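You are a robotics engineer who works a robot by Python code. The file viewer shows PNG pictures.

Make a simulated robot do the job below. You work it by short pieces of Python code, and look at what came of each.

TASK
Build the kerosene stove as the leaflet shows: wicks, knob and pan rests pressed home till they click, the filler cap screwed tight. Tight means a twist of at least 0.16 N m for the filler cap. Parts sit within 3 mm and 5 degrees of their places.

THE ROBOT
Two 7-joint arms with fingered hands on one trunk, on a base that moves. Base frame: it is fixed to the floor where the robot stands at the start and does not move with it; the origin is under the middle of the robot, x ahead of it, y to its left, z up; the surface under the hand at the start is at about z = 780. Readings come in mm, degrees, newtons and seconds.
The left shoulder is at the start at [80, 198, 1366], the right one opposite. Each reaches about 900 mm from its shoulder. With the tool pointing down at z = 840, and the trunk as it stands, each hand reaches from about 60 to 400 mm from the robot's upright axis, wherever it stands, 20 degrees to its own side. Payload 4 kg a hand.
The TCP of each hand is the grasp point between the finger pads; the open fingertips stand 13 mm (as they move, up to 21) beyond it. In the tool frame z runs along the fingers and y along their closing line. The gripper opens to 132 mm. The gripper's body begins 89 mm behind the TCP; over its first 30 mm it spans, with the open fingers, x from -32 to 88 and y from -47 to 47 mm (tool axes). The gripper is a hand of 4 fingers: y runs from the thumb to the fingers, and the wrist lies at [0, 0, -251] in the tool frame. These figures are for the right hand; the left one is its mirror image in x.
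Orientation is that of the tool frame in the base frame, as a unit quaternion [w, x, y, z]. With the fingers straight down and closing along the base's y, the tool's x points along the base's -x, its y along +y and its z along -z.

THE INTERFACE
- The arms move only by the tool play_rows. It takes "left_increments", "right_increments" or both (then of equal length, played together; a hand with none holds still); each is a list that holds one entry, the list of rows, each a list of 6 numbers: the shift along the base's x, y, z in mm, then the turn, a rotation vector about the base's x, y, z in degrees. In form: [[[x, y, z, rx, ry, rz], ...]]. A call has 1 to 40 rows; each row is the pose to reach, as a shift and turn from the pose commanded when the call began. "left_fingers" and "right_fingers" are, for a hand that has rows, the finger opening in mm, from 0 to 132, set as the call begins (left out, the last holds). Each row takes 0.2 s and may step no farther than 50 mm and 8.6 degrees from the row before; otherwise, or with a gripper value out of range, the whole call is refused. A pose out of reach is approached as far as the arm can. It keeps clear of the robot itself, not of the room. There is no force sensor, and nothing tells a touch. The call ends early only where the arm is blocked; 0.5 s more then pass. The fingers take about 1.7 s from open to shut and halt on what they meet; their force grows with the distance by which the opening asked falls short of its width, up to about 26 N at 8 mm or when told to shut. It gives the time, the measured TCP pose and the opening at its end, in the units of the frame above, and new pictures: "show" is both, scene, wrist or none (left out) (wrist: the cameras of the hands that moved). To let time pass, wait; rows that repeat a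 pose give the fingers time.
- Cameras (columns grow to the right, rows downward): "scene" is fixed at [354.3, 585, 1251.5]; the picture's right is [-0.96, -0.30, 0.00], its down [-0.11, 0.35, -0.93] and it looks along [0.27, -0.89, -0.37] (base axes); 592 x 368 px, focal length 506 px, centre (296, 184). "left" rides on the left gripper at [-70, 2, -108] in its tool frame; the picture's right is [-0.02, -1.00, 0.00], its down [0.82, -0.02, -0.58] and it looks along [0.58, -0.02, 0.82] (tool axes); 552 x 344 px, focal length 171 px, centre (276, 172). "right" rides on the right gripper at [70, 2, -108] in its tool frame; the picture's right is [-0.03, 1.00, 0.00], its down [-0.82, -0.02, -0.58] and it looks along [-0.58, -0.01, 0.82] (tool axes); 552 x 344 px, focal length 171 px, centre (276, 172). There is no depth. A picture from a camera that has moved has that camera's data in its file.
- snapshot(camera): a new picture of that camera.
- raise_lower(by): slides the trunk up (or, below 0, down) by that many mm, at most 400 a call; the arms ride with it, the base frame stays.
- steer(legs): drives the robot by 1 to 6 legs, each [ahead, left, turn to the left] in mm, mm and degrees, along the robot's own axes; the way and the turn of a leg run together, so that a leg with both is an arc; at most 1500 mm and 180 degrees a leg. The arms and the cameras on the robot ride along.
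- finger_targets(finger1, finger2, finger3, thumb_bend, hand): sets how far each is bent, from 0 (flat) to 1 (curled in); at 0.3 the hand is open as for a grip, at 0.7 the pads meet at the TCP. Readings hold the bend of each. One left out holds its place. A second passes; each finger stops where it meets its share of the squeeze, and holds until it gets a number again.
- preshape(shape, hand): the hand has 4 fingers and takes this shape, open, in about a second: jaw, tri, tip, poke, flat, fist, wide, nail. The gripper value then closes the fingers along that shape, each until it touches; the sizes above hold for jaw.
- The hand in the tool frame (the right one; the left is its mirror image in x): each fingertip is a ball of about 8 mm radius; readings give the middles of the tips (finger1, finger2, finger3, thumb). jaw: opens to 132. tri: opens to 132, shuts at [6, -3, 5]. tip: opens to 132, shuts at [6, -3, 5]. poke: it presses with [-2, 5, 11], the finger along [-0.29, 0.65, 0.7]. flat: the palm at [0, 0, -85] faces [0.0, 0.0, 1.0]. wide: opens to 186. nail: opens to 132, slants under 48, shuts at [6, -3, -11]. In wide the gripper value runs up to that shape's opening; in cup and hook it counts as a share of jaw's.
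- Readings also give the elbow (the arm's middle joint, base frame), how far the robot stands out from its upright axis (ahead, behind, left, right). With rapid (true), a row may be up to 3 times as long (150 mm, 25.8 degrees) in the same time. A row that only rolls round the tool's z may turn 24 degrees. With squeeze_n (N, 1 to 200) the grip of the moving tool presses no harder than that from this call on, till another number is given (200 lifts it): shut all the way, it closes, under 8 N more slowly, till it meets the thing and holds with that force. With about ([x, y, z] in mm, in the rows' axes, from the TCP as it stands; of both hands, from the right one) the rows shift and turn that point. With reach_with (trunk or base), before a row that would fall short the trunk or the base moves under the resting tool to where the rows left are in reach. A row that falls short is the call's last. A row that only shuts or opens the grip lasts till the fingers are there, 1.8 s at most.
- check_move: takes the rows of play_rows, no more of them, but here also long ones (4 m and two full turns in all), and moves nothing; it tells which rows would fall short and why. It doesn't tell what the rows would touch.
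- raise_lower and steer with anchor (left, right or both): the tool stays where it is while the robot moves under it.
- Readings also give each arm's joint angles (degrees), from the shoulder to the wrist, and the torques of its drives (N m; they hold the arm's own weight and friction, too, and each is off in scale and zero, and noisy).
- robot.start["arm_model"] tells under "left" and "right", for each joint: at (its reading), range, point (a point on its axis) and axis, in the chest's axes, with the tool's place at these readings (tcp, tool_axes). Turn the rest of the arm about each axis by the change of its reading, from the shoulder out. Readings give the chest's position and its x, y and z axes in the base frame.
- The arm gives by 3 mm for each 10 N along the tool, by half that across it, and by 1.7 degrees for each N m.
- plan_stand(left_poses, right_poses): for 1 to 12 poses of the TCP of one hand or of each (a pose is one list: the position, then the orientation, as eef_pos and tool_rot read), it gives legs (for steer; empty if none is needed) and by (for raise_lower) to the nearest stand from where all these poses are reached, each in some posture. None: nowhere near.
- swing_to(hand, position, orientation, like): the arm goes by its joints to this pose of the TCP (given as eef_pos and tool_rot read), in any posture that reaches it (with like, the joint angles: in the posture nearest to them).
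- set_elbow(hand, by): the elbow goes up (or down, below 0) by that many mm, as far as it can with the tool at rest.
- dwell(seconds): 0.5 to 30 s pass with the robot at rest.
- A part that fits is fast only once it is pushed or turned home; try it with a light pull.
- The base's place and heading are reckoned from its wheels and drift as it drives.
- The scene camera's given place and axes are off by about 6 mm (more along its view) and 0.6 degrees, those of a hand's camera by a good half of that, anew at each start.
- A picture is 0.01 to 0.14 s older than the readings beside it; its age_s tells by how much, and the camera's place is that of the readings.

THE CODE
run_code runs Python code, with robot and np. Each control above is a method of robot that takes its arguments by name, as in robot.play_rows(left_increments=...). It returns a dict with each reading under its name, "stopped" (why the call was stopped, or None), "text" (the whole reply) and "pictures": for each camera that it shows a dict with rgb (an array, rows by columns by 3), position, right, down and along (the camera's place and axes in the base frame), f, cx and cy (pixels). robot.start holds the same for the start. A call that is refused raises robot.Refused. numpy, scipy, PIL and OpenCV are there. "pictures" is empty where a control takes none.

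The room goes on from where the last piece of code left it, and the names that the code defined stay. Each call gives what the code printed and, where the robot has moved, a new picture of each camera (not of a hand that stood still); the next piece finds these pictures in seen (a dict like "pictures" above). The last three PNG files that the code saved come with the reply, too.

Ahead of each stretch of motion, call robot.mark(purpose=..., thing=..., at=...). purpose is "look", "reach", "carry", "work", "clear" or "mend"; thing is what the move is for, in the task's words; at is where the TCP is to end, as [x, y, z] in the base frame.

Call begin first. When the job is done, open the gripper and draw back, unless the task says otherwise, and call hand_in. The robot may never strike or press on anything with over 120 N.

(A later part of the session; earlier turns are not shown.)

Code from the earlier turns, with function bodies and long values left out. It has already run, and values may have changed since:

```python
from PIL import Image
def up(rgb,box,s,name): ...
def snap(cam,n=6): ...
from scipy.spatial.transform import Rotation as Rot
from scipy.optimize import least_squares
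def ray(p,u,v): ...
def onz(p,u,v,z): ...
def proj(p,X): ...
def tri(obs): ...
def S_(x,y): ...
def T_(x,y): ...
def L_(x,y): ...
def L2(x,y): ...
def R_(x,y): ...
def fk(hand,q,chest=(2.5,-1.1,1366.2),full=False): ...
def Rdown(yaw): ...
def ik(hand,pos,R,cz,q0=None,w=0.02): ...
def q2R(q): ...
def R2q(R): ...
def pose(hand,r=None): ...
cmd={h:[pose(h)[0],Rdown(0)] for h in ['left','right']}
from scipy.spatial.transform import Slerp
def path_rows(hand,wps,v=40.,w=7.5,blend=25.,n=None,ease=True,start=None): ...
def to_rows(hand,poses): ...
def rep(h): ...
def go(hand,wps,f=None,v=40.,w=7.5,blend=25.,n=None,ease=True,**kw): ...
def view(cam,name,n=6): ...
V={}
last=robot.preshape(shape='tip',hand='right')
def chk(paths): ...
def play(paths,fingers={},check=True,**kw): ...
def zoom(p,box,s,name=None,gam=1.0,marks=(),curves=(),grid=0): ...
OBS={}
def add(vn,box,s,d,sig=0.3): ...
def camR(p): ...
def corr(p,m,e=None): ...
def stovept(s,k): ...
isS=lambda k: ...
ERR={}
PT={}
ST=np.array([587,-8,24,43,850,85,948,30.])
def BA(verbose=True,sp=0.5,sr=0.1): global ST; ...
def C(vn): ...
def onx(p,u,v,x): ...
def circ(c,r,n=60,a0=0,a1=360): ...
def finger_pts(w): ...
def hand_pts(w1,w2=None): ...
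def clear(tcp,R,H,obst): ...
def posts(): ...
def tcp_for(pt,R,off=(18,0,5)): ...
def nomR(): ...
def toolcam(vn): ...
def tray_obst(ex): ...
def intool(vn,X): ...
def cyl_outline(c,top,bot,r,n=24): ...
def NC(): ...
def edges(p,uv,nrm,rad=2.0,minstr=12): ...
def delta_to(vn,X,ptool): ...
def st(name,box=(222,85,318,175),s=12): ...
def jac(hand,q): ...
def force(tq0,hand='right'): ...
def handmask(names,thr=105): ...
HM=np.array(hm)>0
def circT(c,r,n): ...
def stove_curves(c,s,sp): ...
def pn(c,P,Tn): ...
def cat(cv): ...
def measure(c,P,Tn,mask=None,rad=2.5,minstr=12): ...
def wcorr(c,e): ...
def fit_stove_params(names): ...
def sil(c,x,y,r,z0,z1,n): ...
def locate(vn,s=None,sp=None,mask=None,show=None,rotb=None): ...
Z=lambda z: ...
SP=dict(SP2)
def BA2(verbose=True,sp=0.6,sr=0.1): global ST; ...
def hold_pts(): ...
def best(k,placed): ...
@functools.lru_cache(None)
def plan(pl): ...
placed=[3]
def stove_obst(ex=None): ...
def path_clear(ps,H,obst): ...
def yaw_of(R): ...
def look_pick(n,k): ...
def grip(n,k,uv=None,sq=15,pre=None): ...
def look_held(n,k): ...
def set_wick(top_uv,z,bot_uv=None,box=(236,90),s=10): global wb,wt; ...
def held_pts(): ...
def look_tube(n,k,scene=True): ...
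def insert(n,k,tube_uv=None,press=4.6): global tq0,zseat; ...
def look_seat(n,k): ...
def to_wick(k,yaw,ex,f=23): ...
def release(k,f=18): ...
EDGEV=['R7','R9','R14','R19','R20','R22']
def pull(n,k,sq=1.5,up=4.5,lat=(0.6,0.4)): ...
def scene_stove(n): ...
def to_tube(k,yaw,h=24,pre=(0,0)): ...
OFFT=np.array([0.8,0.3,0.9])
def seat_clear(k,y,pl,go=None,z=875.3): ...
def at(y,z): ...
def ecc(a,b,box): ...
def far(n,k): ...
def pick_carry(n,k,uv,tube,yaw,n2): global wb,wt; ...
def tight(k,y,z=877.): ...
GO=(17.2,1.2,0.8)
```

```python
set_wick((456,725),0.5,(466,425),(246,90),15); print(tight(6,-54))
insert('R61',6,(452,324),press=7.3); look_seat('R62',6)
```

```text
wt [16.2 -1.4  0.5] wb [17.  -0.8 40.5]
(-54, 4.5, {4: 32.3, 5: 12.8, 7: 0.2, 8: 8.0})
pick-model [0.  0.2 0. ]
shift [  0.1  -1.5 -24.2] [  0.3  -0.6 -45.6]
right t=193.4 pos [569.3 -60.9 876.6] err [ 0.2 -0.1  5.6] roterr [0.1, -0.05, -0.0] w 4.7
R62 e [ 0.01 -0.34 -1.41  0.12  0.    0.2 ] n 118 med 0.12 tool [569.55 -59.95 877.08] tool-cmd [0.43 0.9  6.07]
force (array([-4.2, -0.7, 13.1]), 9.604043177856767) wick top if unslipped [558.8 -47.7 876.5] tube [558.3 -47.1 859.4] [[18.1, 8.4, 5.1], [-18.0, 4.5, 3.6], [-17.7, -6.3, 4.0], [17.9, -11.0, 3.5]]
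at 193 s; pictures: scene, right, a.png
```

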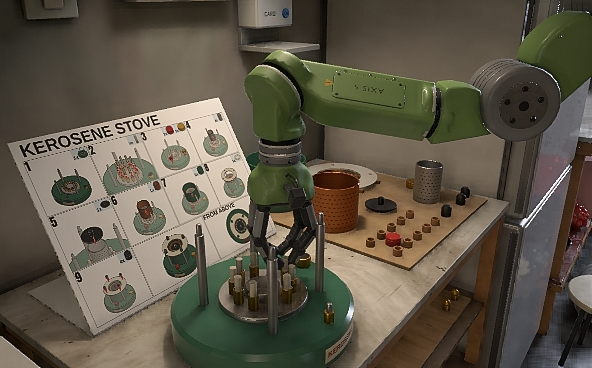

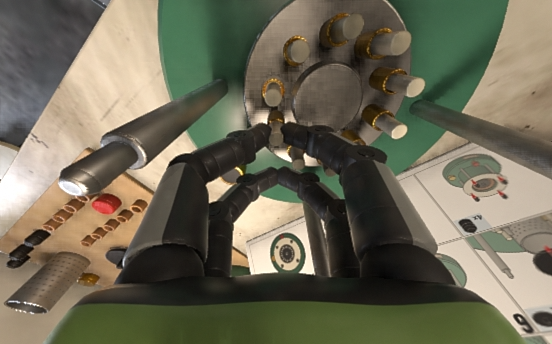

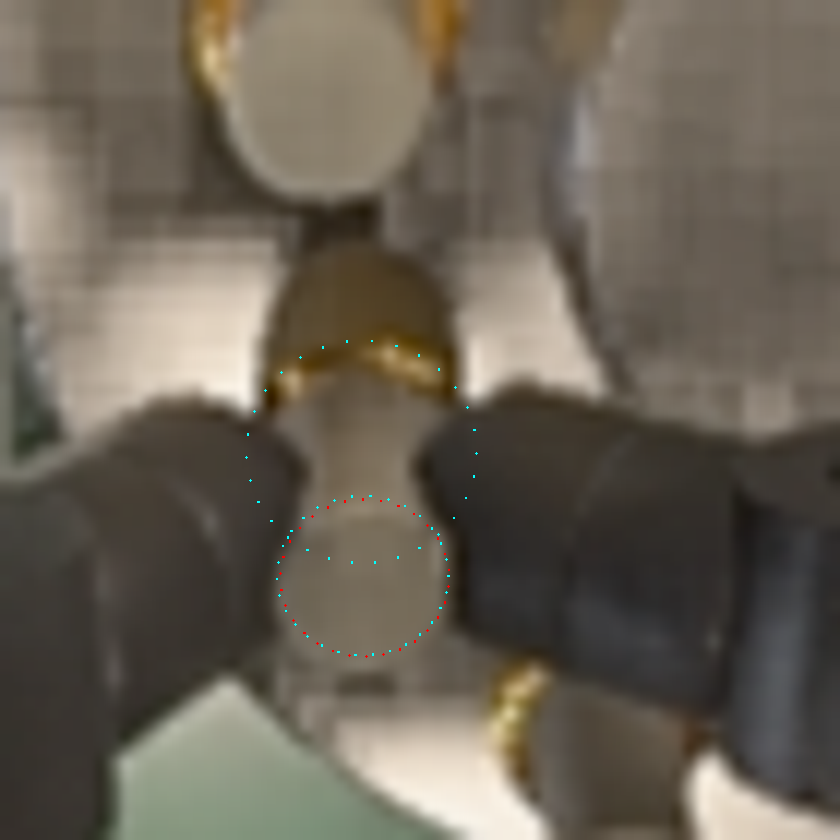

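```python
pull('R63',6,sq=1.7,up=5.5,lat=(0.5,0.2))
W=Image.new('RGB',(1500,1000))
for i,n in enumerate(['R17','R48','R60','R3','R62','S48']):
    u,v=proj(C(n),PT['knob']-[0,0,8]).astype(int); h=42 if n in('R17','R48','R60') else 25
    W.paste(zoom(V[n],(u-h,v-h,u+h,v+h),250/h,gam=0.6,curves=[proj(C(n),circ(PT['knob'],14,40)),(proj(C(n),circ(PT['knob']-[0,0,15],15,40)),(255,255,0))]),(500*(i%3),500*(i//3)))
W.save('b.png')
```

```text
right t=195.2 pos [569.4 -60.4 881.9] err [-0.2  0.2 -1.1] roterr [-0.26, 0.0, 0.15] w 4.5
R63 e [-0.06 -0.79 -0.32  0.16 -0.04  0.15] n 124 med 0.18 tool [569.74 -59.84 881.64] tool-cmd [ 0.13  0.81 -1.38]
force (array([ 0.2,  0. , -2.7]), -2.633744902516057) wick top if unslipped [559.1 -47.6 881. ] tube [558.3 -47.1 859.4] [[18.6, 9.7, 6.7], [-17.7, 6.1, 5.2], [-18.3, -7.8, 5.3], [17.8, -12.6, 5.9]]
at 195 s; pictures: scene, right, a.png, b.png
```

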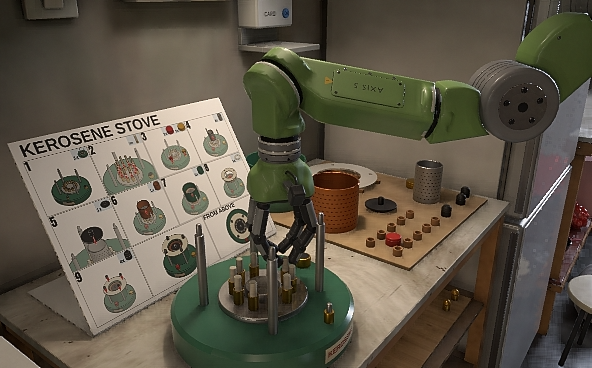

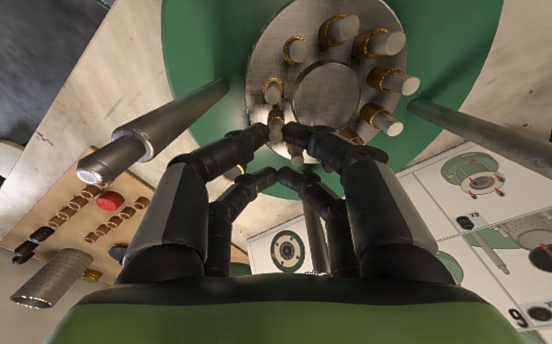

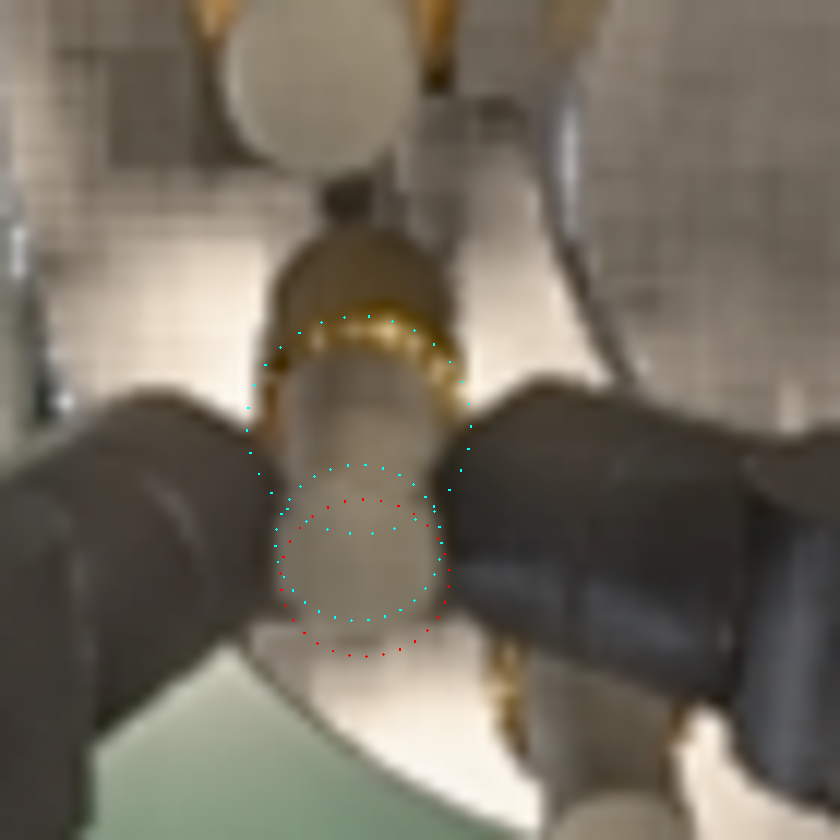

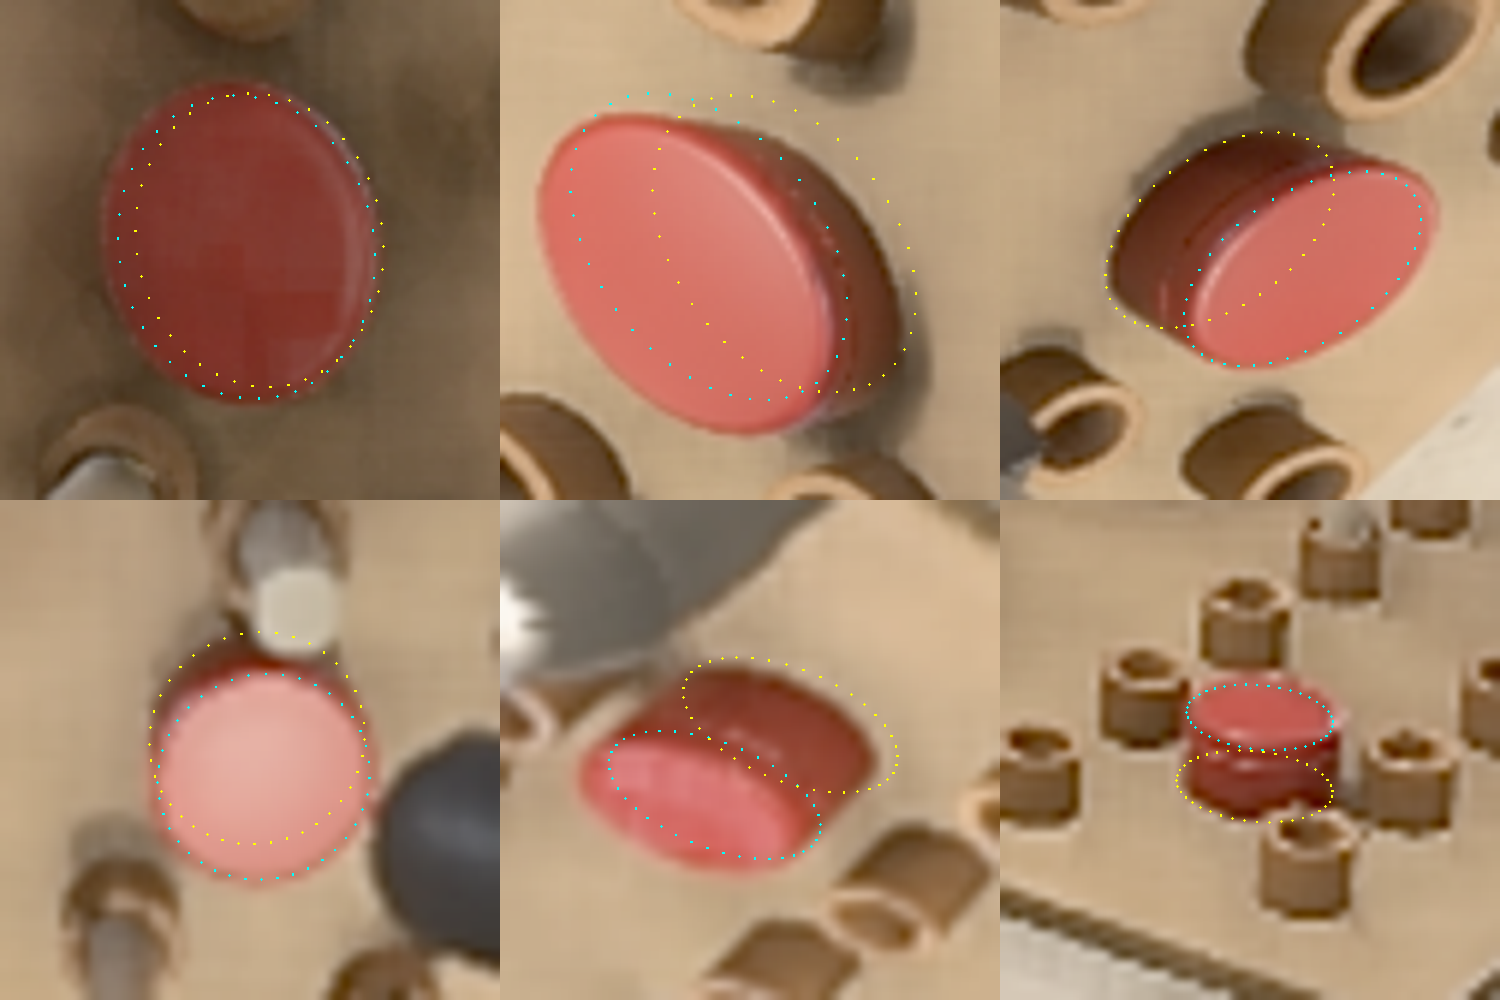

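```python
for n,k,uv in [('R17','A1',(493,477)),('R23','B2',(430,468)),('R28','A2',(446,497)),('R33','B3',(426,486)),('R37','A3',(430,489)),('R48','B4',(413,477)),('R52','A4',(438,480)),('R56','B5',(425,493)),('R60','A5',(448,489))]:
    add(n,(236,90),10,{k:uv},0.25)
def blob(n,k,rad=4.8):
    c=C(n); uv=proj(c,PT[k]); 
    for it,r in enumerate([3.5,2,1.2]):
        if it==0: X=PT[k].copy()
        P,Tn=circT(X,rad+0.15,40); m,nn,ok=measure(c,P,Tn,HM,r,8)
        if ok.sum()<22: return None
        o=least_squares(lambda d:(((proj(c,P+[d[0],d[1],0])-m)*nn).sum(1))[ok]/0.3,[0,0],loss='cauchy'); X=X+[o.x[0],o.x[1],0]
    return proj(c,X),np.median(np.abs(o.fun))*0.3,ok.sum()
present={'R17':'A2 A3 A4 A5','R23':'B3 B4 B5 A5','R28':'A3 B3','R33':'A3 A4 B4','R37':'A4 A5 B5','R48':'A4 A5','R52':'A5','R56':'A5'}
for n,ks in present.items():
    for k in ks.split():
        b=blob(n,k)
        if b and b[1]<0.3 and b[2]>=30: OBS[(n,k)]=(b[0][0],b[0][1],0.3); print(n,k,np.round(b[0]-proj(C(n),PT[k]),1),round(b[1],2),b[2])
for v in ['R34','R38','R49','R53','R61']: EDGEV.append(v)
EDGEV=[v for v in EDGEV if v not in('R14','R22')]
for k in [k for k in OBS if k[1]=='knob']: del OBS[k]
BA2(); ST2,SP2=ST.copy(),dict(SP); print(NC()['position'])
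```

```text
R17 A3 [-0.8  0.8] 0.19 40
R17 A4 [-1.1  1. ] 0.1 40
R23 B3 [-0.7  0.9] 0.11 35
R23 B4 [-1.3  1.2] 0.11 40
R23 B5 [-1.8  0.8] 0.2 40
R23 A5 [-1.1  1.4] 0.1 40
R28 A3 [0.5 1.3] 0.13 38
R28 B3 [0.5 1.4] 0.2 39
R33 A3 [-0.5  2.8] 0.27 40
R33 B4 [-1.5  2.7] 0.1 39
R37 A4 [0.3 2.4] 0.1 40
R37 A5 [0.1 2.6] 0.11 40
R37 B5 [0.5 2.2] 0.12 40
R48 A5 [-2.4  3.7] 0.18 40
R52 A5 [-1.1  3.9] 0.09 40
R56 A5 [-0.1  2.6] 0.26 40
cost 239.66770152303255 1446
scene [ 4.83  1.2   3.99  0.71  0.16 -0.04] +- [1.56 1.88 2.14 0.13 0.1  0.13]
left [-0.33 -4.48 -3.07 -0.31 -0.   -0.19] +- [1.02 0.84 0.82 0.13 0.11 0.11]
right [-1.94  5.    1.48  0.01  0.07 -0.01] +- [0.2  0.3  0.55 0.05 0.06 0.06]
L0 [-0.8   0.17  0.07 -0.    0.03 -0.  ]
L2 [ 0.75 -0.29 -0.13 -0.02 -0.03 -0.01]
R0 [ 0.4   0.95 -0.56 -0.11  0.22  0.02]
R17 [ 0.29 -0.23 -0.32  0.01 -0.02  0.07]
R19 [-1.17  0.76  0.41 -0.07 -0.05 -0.28]
R2 [ 0.05  0.07 -0.    0.   -0.    0.01]
R20 [-1.41  0.27 -0.13  0.18 -0.09 -0.01]
R23 [ 0.45 -0.19 -0.01  0.   -0.    0.06]
R28 [ 0.08 -0.1  -0.22  0.01  0.01 -0.01]
R3 [-0.06 -0.35  0.45 -0.07  0.09 -0.04]
R33 [ 0.45 -0.22 -0.53  0.02 -0.01  0.05]
R34 [ 0.14  0.69  0.06  0.14 -0.02  0.  ]
R37 [-0.23 -0.4   0.31  0.02 -0.03 -0.03]
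R38 [-0.6  -0.07  0.23  0.04 -0.02  0.02]
R4 [-0.08 -0.15 -0.4   0.02 -0.01 -0.05]
R48 [ 0.58 -1.88  0.67  0.02  0.02 -0.  ]
R49 [ 0.47 -0.39 -0.2  -0.02  0.03 -0.02]
R52 [-0.33 -0.44 -0.95  0.02 -0.01 -0.02]
R53 [-0.33  0.52  1.09  0.07  0.12  0.04]
R56 [ 0.29  0.16 -0.24 -0.01  0.01  0.01]
R60 [ 0.6   0.13  0.01 -0.01  0.02  0.  ]
R61 [-0.33 -0.13  0.04 -0.05  0.09 -0.03]
R7 [ 0.06 -0.   -0.2  -0.04 -0.07  0.02]
R9 [-0.44 -0.03  0.16 -0.06 -0.18  0.02]
stove [581.59 -12.21  20.54  42.12 859.94  84.52 956.03  29.45] +- [0.24 0.29 0.13 0.12 0.65 0.22 0.64 0.08] {'rtank': 132.1, 'ztank': 825.42, 'rplate': 63.99, 'zplate': 839.75, 'rpost': 6.35, 'rpin': 3.5, 'zsh': 939.0}
 res R3 pd [1.9  0.26]
 res R7 t0 [0.7 0.1]
 res R7 t7 [0.03 0.57]
 res R7 pb [ 0.83 -0.14]
 res R19 t2 [0.48 0.25]
 res R19 pd [-0.41  1.04]
 res R19 pc [1.46 0.21]
tips [ 0.84  1.5  -0.49  0.72 -0.63  0.08 -0.01 -0.59 -0.49  0.03  0.03  0.55
  0.6  -0.99  0.18 -0.21]
{'B5': [353.0, -431.4, 830.3], 'B4': [368.2, -392.3, 830.3], 'B3': [383.5, -353.4, 829.9], 'B2': [398.5, -314.3, 829.9], 'B1': [413.8, -275.5, 830.0], 'A5': [406.8, -452.4, 830.3], 'A4': [422.1, -413.4, 830.0], 'A2': [452.6, -335.4, 830.2], 'A1': [467.6, -296.7, 830.2], 'sp1': [495.2, -258.3, 781.1], 'A3': [437.4, -374.4, 830.2], 'sp2': [534.7, -236.9, 781.4], 'stem': [475.9, 16.5, 858.4], 'neck': [552.4, -118.7, 846.7]}
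[  64.6   -0.1 -108.2]
at 195 s; pictures: none, as the robot has not moved
```

```python
def cyl_curves(c,x,y,r,zt,zb,n=40,top=True,bottom=True):
    out=[]
    if top: out.append(circT(np.array([x,y,zt]),r,n))
    o=c['position'][:2]-[x,y]; a0=np.arctan2(o[1],o[0]); da=np.arccos(min(r/np.linalg.norm(o),0.95))
    if bottom:
        a=a0+np.linspace(-da,da,n//2); out.append((np.c_[x+r*np.cos(a),y+r*np.sin(a),np.full(n//2,zb)],np.c_[-np.sin(a),np.cos(a),0*a]))
    return out+sil(c,x,y,r,zb+0.15*(zt-zb),zt-0.15*(zt-zb),8)
def cam(n): return C(n) if (n in ERR or 'loc' not in V[n]) else V[n]['loc'][2]
def maskof(n): return HM if V[n]['cam']=='right' and n not in('R0','R1') else None
def fitcyl(names,x0,rads=(4,2.5,1.5),free=(0,1,2,3,4),show=None,n=40,**kw):
    x=np.array(x0,float); free=list(free); cs=[cam(v) for v in names]
    for rad in rads:
        ms=[measure(c,*cat(cyl_curves(c,*x,n=n,**kw)),maskof(v),rad,8) for c,v in zip(cs,names)]
        def f(d):
            y=x.copy(); y[free]+=d
            return np.concatenate([((proj(c,cat(cyl_curves(c,*y,n=n,**kw))[0])-m)*nn).sum(1)[ok]/0.5 for c,(m,nn,ok) in zip(cs,ms)])
        o=least_squares(f,np.zeros(len(free)),loss='cauchy'); x[free]+=o.x
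    print('fit',x,'med px',round(np.median(np.abs(o.fun))*.5,2),[int(m[2].sum()) for m in ms])
    if show: showcyl(names,x,show,**kw)
    return x
def showcyl(names,x,fn,extra=None,**kw):
    k=len(names); cols=min(k,3); W=Image.new('RGB',(480*cols,480*((k+2)//3)))
    for i,v in enumerate(names):
        c=cam(v); uv=proj(c,cat(cyl_curves(c,*x,n=60,**kw))[0]); lo=uv.min(0);hi=uv.max(0); m=((lo+hi)/2).astype(int); h=int(max(hi-lo)*0.62)+4
        W.paste(zoom(V[v],(m[0]-h,m[1]-h,m[0]+h,m[1]+h),240/h,gam=0.6,curves=[uv]+([(proj(c,extra),(255,255,0))] if extra is not None else [])),(480*(i%3),480*(i//3)))
    W.save(fn)
KN=fitcyl(['R17','R48','R60','R3','R23','S48'],[427.5,-316.5,15,804,788],show='a.png')
GS=fitcyl(['R0','R3','R4','R60','R48','S48'],[383,-572,30,868,786],rads=(7,4,2,1.5),show='b.png')
CS=fitcyl(['R0','R2','R28','R56','R33','S48'],[567,-372,52,872,786],rads=(8,5,3,1.5),show='c.png',n=60)
```

```text
fit [ 426.9 -316.    14.7  806.   789.6] med px 0.31 [76, 66, 74, 8, 0, 74]
fit [ 380.  -565.9   30.6  876.3  790.6] med px 0.29 [50, 48, 65, 43, 20, 53]
fit [ 561.4 -375.3   51.7  885.   787.8] med px 0.51 [102, 0, 29, 43, 23, 99]
at 195 s; pictures: a.png, b.png, c.png
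```

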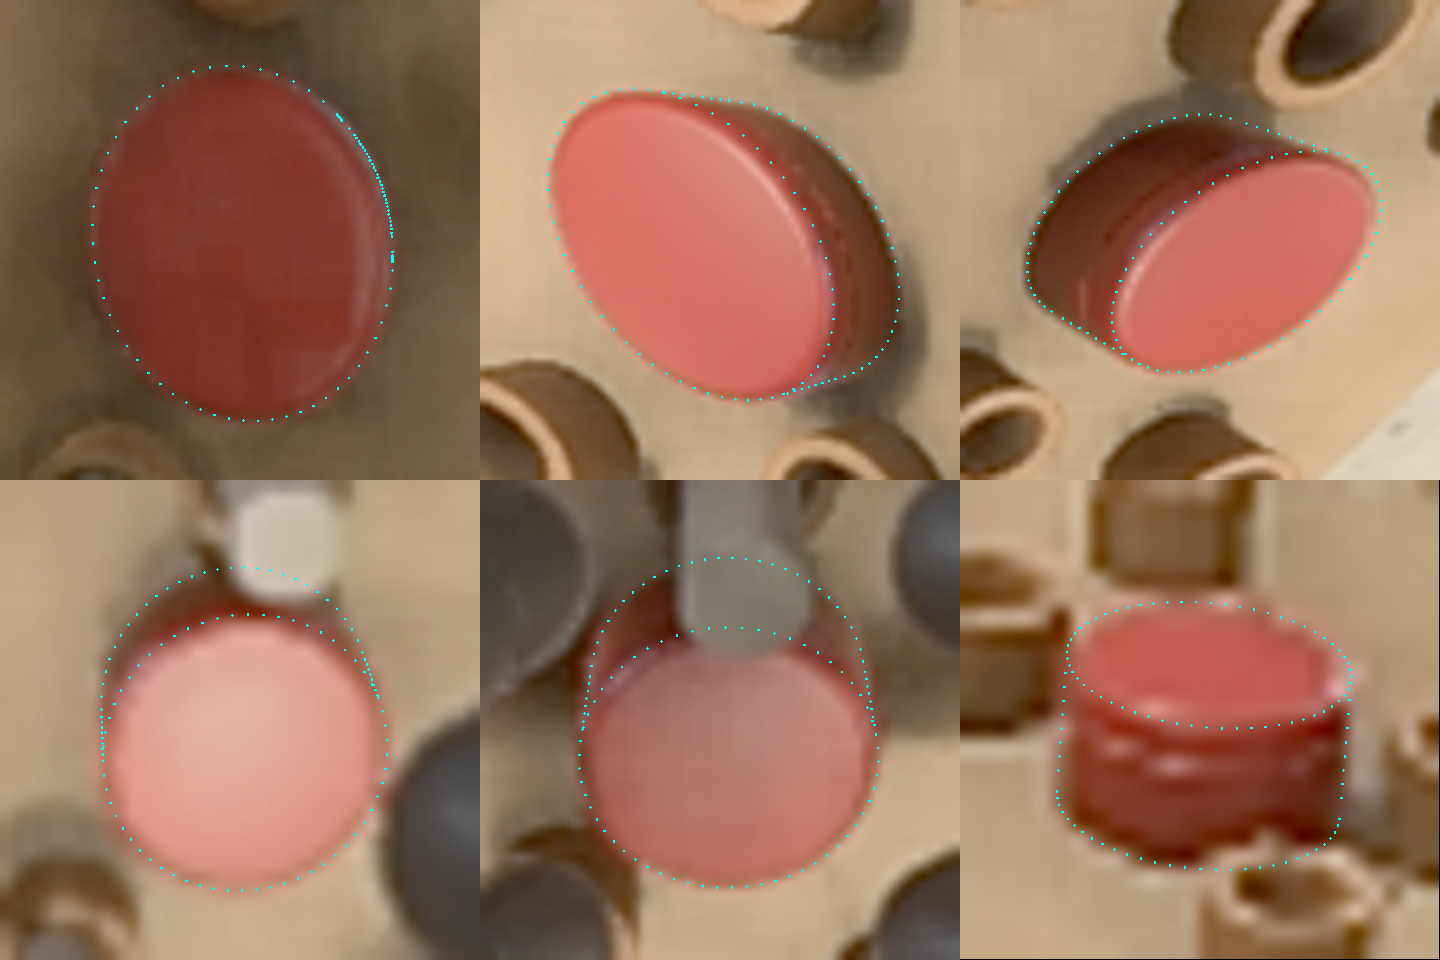

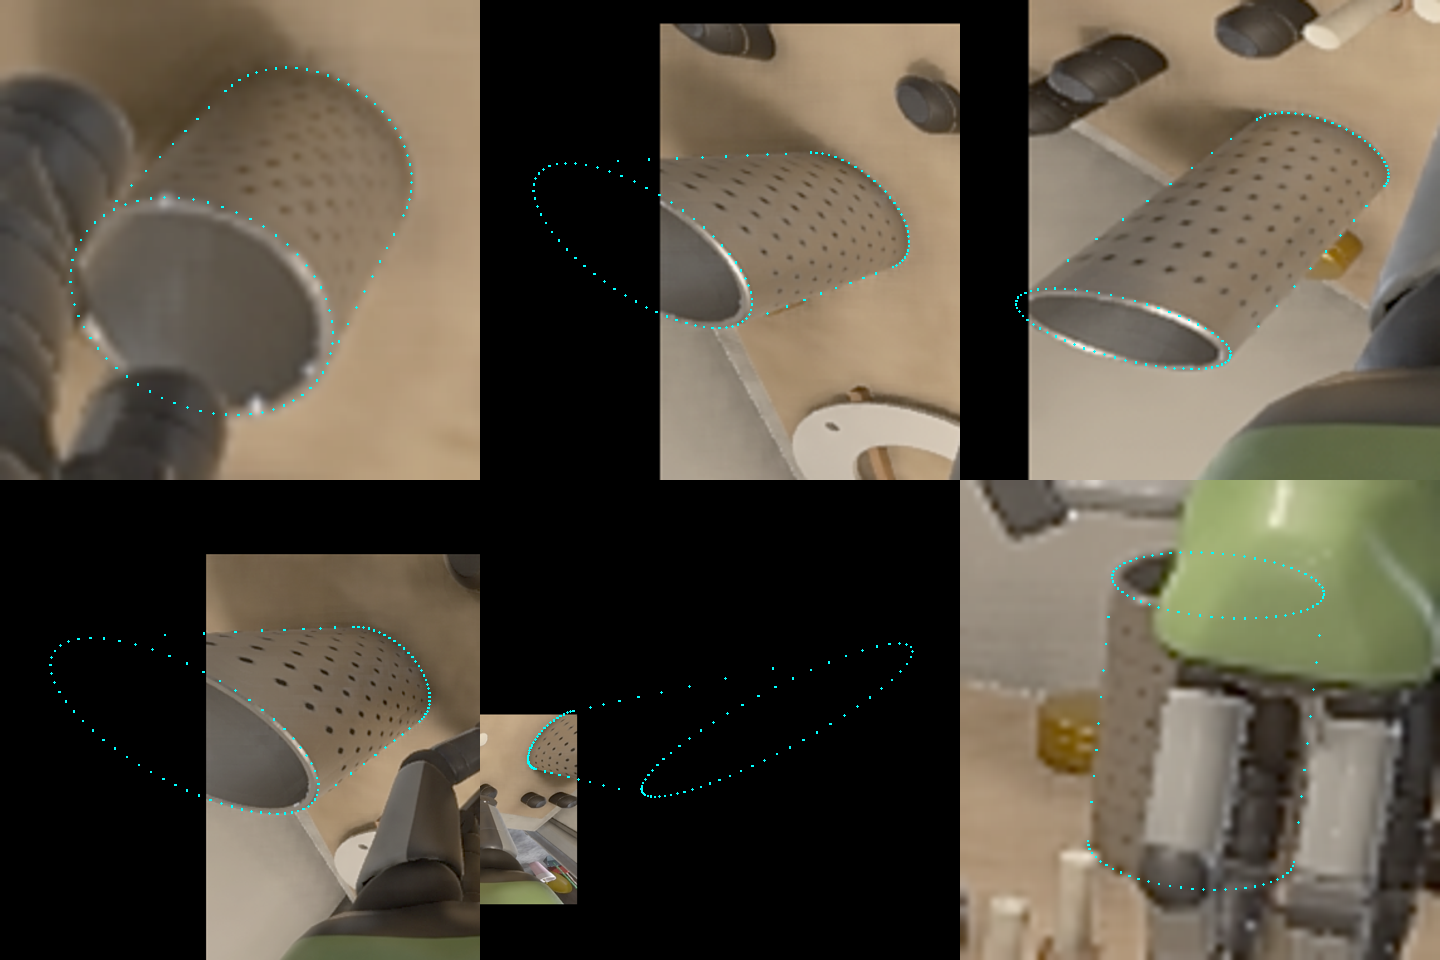

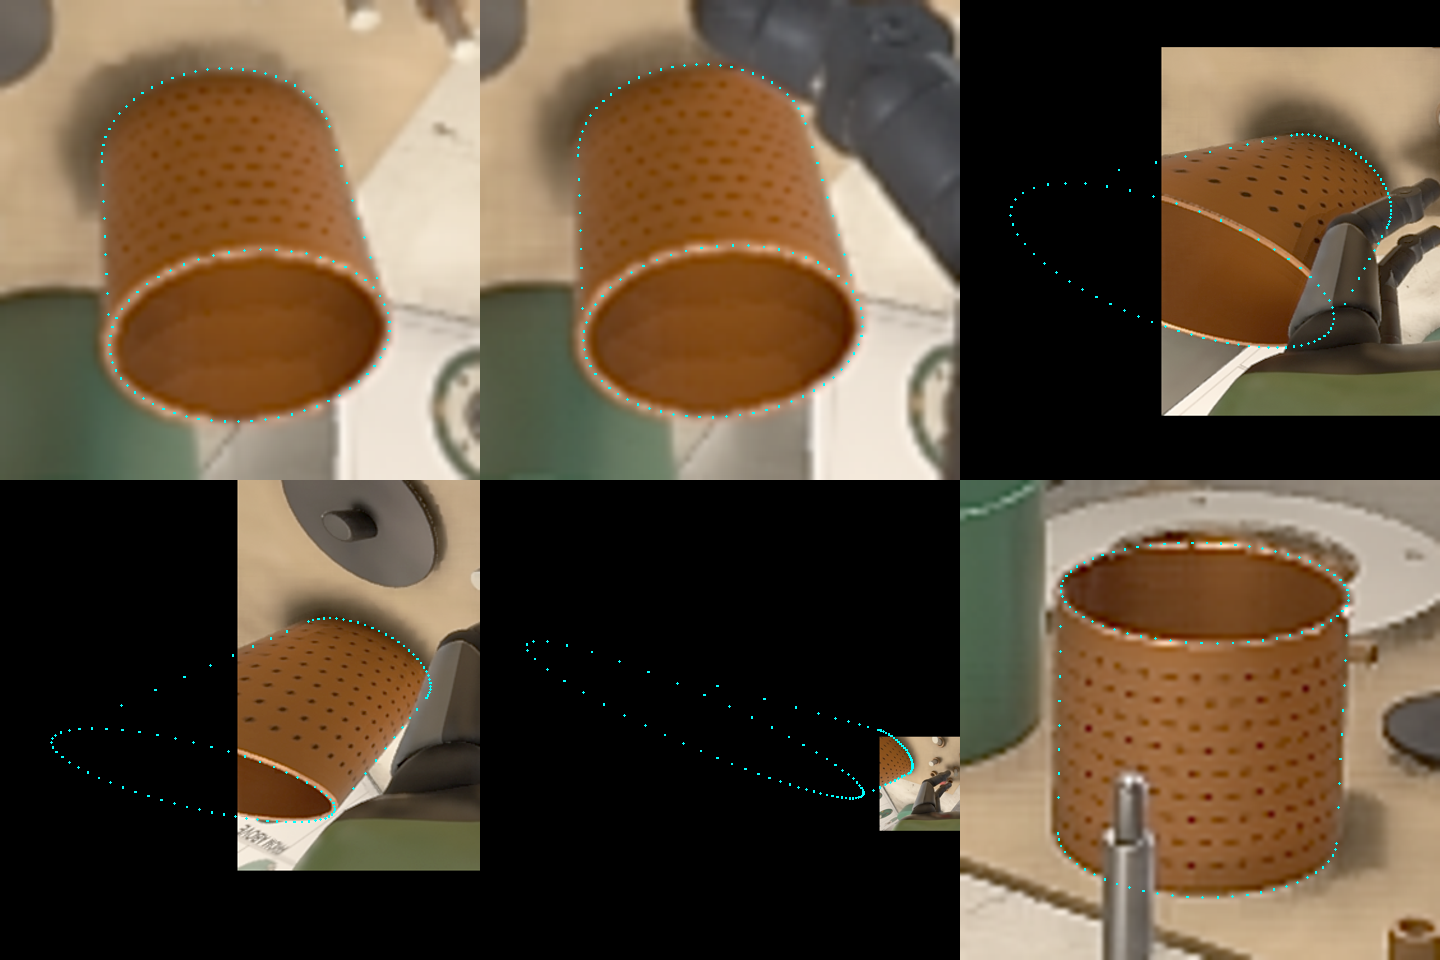

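```python
HB=fitcyl(['R48','R60','S48'],[*PT['B2'][:2],8.5,801,789],rads=(3,2,1.5),show='a.png')
holders=[(*PT[k][:2],HB[3],HB[2]) for k in PT if k[0] in 'AB']
def Rtilt(yaw,tilt): return Rdown(yaw)@Rot.from_euler('y',tilt,degrees=True).as_matrix()
print('second pair height',Rtilt(0,-20)@np.array([-36,0,0]))
for tilt in (0,-10,-15,-20):
    print(tilt,[(y,round(min(clear(tcp_for([KN[0],KN[1],800],Rtilt(y,tilt),(17.8,0,5)),Rtilt(y,tilt),hand_pts(w1,w2),holders) for w1,w2 in[(42,42),(26,26),(26,10),(26,-4)]))) for y in range(-60,181,15)])
stem=PT['stem']
W=Image.new('RGB',(1500,1000))
for i,n in enumerate(['R7','R9','R25','R26','R57','S48']):
    c=cam(n); u,v=proj(c,stem-[0,0,12]).astype(int); h=28 if n[0]=='R' else 18
    W.paste(zoom(V[n],(u-h,v-h,u+h,v+h),250/h,gam=0.7,curves=[proj(c,circ(stem,2.2,20)),proj(c,circ(stem-[0,0,3],3.2,20)),(proj(c,circ(stem-[0,0,12],7,40)),(255,0,255))]),(500*(i%3),500*(i//3)))
W.save('b.png')
```

```text
fit [ 398.4 -314.8    8.   801.8  788.5] med px 0.42 [63, 63, 70]
second pair height [33.8  0.  12.3]
0 [(-60, -8), (-45, -8), (-30, -8), (-15, -8), (0, -8), (15, -7), (30, -7), (45, -8), (60, -8), (75, -8), (90, -8), (105, -8), (120, -8), (135, -8), (150, -8), (165, -8), (180, -7)]
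-10 [(-60, -4), (-45, -4), (-30, -4), (-15, -4), (0, -4), (15, -4), (30, -3), (45, -8), (60, -8), (75, -8), (90, -8), (105, -7), (120, -4), (135, -4), (150, -4), (165, -4), (180, -4)]
-15 [(-60, -1), (-45, -1), (-30, -1), (-15, -1), (0, -1), (15, -4), (30, -3), (45, -8), (60, -8), (75, -8), (90, -8), (105, -7), (120, -2), (135, -1), (150, -1), (165, -1), (180, -1)]
-20 [(-60, -2), (-45, 2), (-30, 2), (-15, 2), (0, -1), (15, -4), (30, -3), (45, -8), (60, -8), (75, -8), (90, -8), (105, -7), (120, -2), (135, 1), (150, 2), (165, 2), (180, 1)]
at 195 s; pictures: a.png, b.png
```

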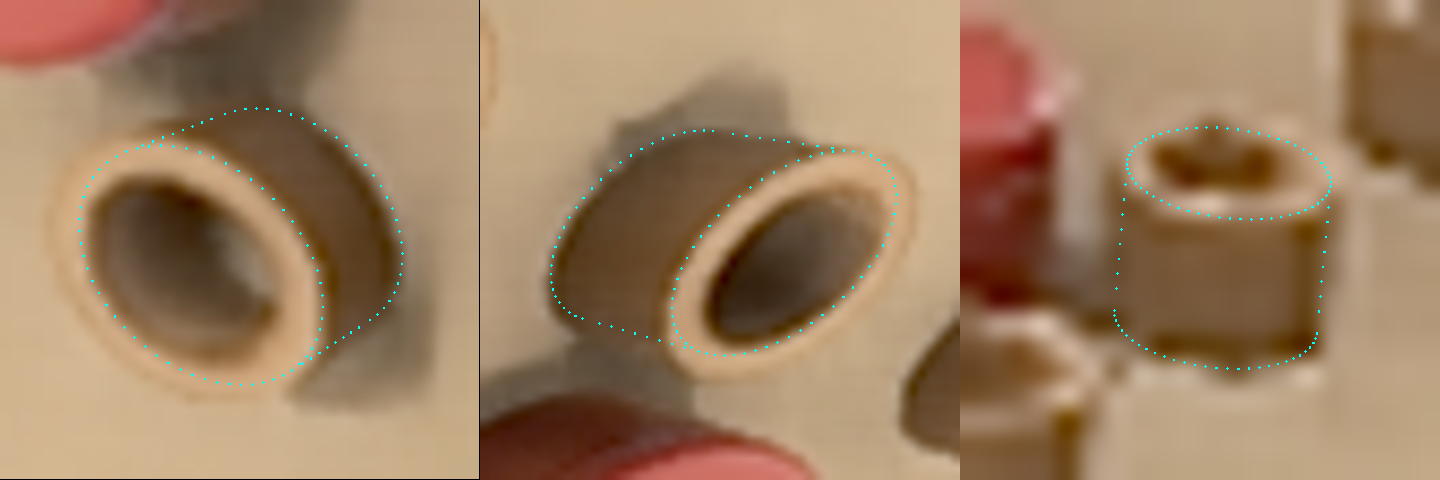

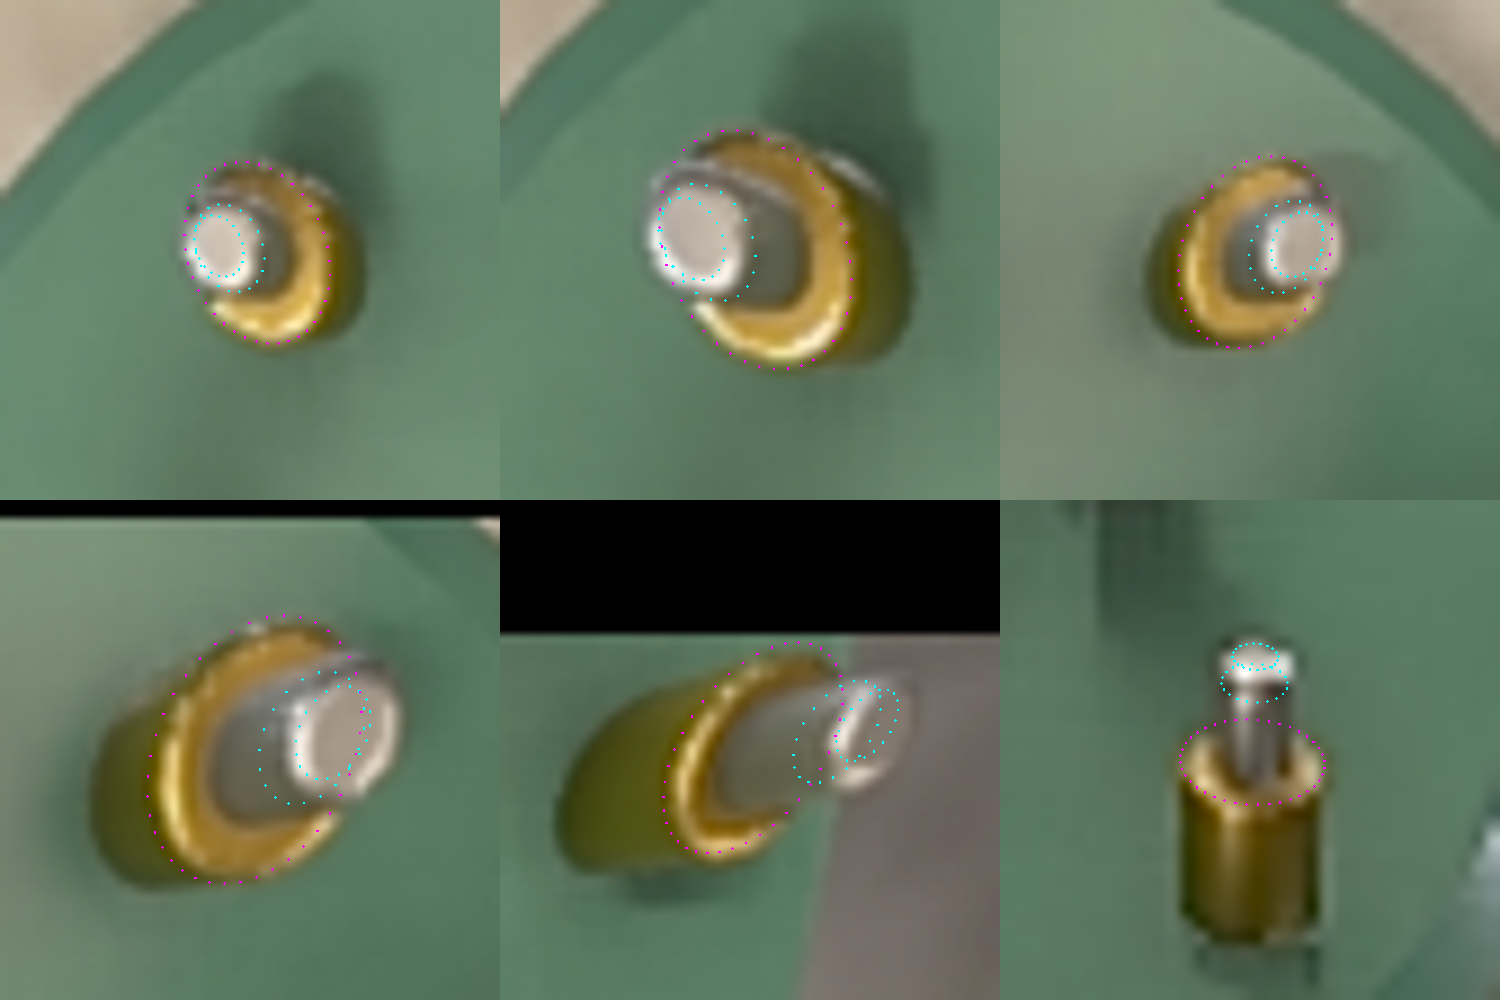

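```python
holders=[(*PT[k][:2],803,9) for k in PT if k[0] in 'AB']
TRAY={'grey':(380,-566,877,31),'copper':(561.4,-375.3,886,54),'knob':(KN[0],KN[1],806.5,15)}
WT2=879.8
def wick_obst(): return [(*stovept(ST,'t%d'%j)[:2],WT2,5) for j in placed]
release(6,14)
RK=Rtilt(-25,-23); PIN=np.array([17.8,0,5.]); kc=np.array([KN[0],KN[1],801.])
g=tcp_for(kc,RK,PIN)-OFFT*[0.5,0,0.5]
print(g,[round(clear(g,RK,hand_pts(a,b),holders),1) for a,b in[(42,42),(26,26),(26,10),(26,-4)]])
p0,R0=cmd['right']; Rm=Slerp([0,1],Rot.from_matrix([R0,RK]))
ps=path_rows('right',[([p0[0],p0[1],955],R0),([p0[0]-6,p0[1]-14,992],R0),([505,-160,985],Rm(.35).as_matrix()),(g+[12,15,85],RK),(g+[0,0,30],RK)],v=42,blend=22)
ps=ps[:-1]+[(g+[0,0,z],RK) for z in (27,14,5,0)]
a=path_clear(ps,hand_pts(42),posts()),path_clear(ps[:4],hand_pts(30),posts()),path_clear(ps,hand_pts(42),holders+[TRAY['copper']]); print(a)
print(chk({'right':ps}))
```

```text
right t=197.0 pos [570.4 -59.8 891.6] err [ 0.8  0.8 -1.4] roterr [-0.15, -0.05, 0.15] w 14.1
[ 439.6 -322.1  812.1] [np.float64(3.5), np.float64(4.7), np.float64(3.5), np.float64(3.5)]
(np.float64(6.2), np.float64(6.3), np.float64(3.8))
every row is in reach
right fingertips at the last pose, as now bent (base frame): [[433.0, -302.0, 801.0], [463.0, -316.0, 815.0], [451.0, -343.0, 815.0], [421.0, -329.0, 800.0]]
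at 197 s; pictures: scene, right
```

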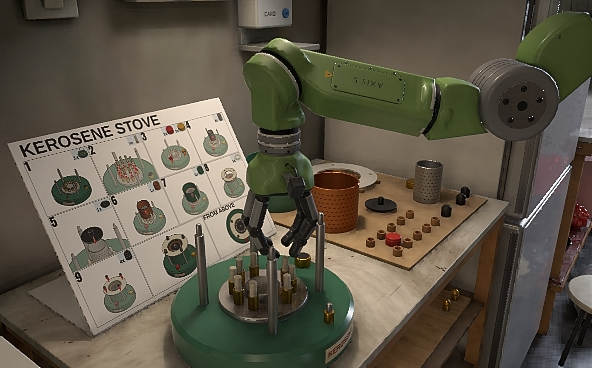

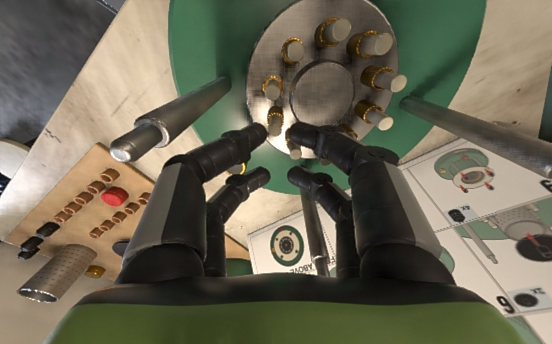

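```python
print(path_clear(ps,hand_pts(42),wick_obst()))
robot.mark(purpose='reach',thing='knob',at=g.tolist())
play({'right':ps},{'right':42})
view('right','R64'); view('scene','S64'); c=C('R64'); print(intool('R64',kc))
P_,Rt=toolcam('R64'); ideal=P_+Rt@PIN
zoom(V['R64'],(226,80,336,190),9,'a.png',gam=0.7,curves=[proj(c,cat(cyl_curves(c,*KN))[0]),(proj(c,circ(ideal+[0,0,5],14.7,40)),(255,255,0))])
zoom(V['S64'],(350,190,440,270),10,'b.png',gam=0.7)
```

```text
7.3
right t=200.7 pos [ 440.1 -324.   812.5] err [ 0.5 -1.9  0.4] roterr [-0.16, 0.23, -0.03] w 42.5
[17.6  1.2  4.4]
at 201 s; pictures: scene, right, a.png, b.png
```

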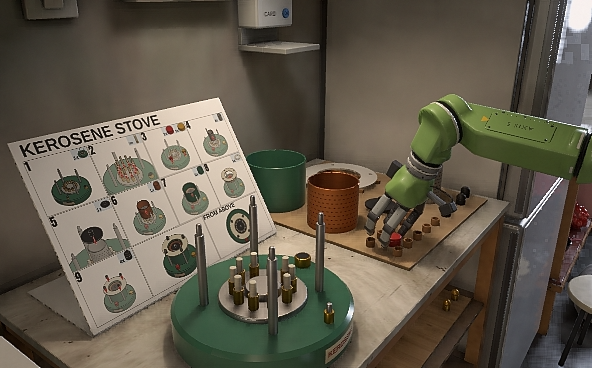

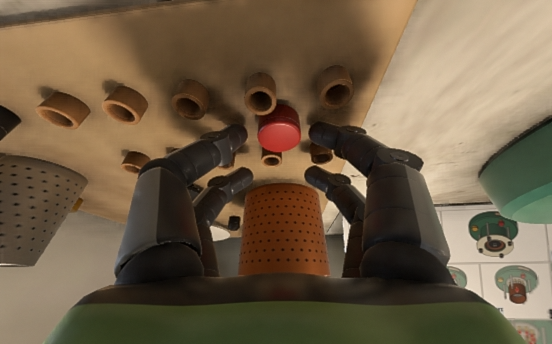

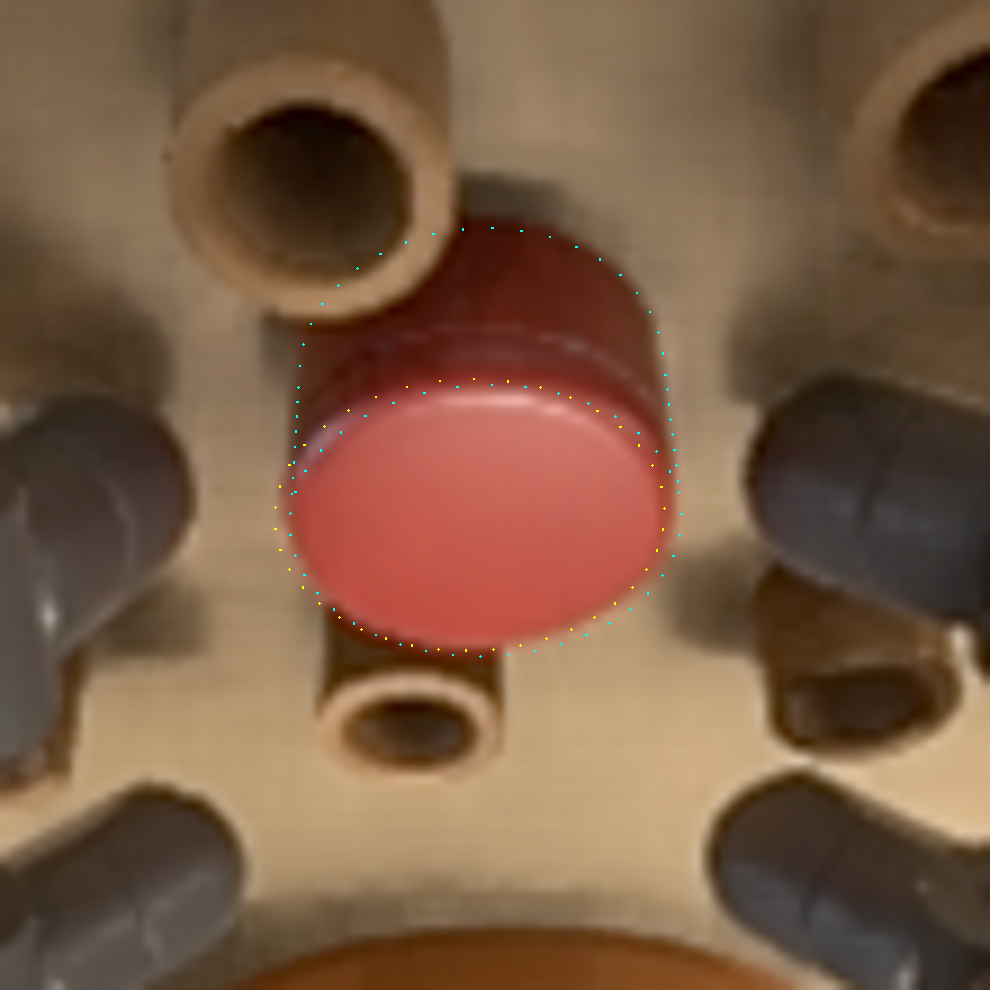

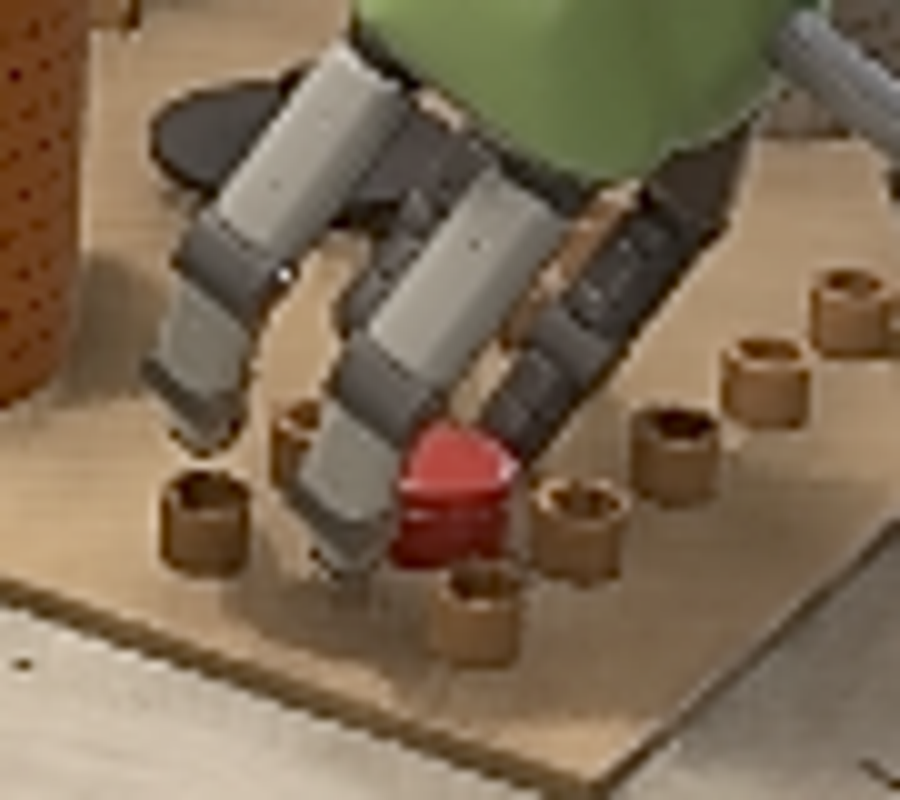

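```python
play({'right':[tuple(cmd['right'])]},{'right':0},squeeze_n=15); print(last['right_fingertips'])
view('right','R65'); c=C('R65')
zoom(V['R65'],(226,80,336,190),9,'a.png',gam=0.7,curves=[proj(c,cat(cyl_curves(c,*KN))[0])])
```

```text
right t=202.0 pos [ 440.  -323.8  812.3] err [ 0.4 -1.7  0.2] roterr [-0.14, 0.11, -0.25] w 21.4
[[17.4, 22.7, 6.4], [-17.9, 13.8, 5.5], [-18.4, -14.7, 5.8], [18.4, -22.7, 6.0]]
at 202 s; pictures: scene, right, a.png
```

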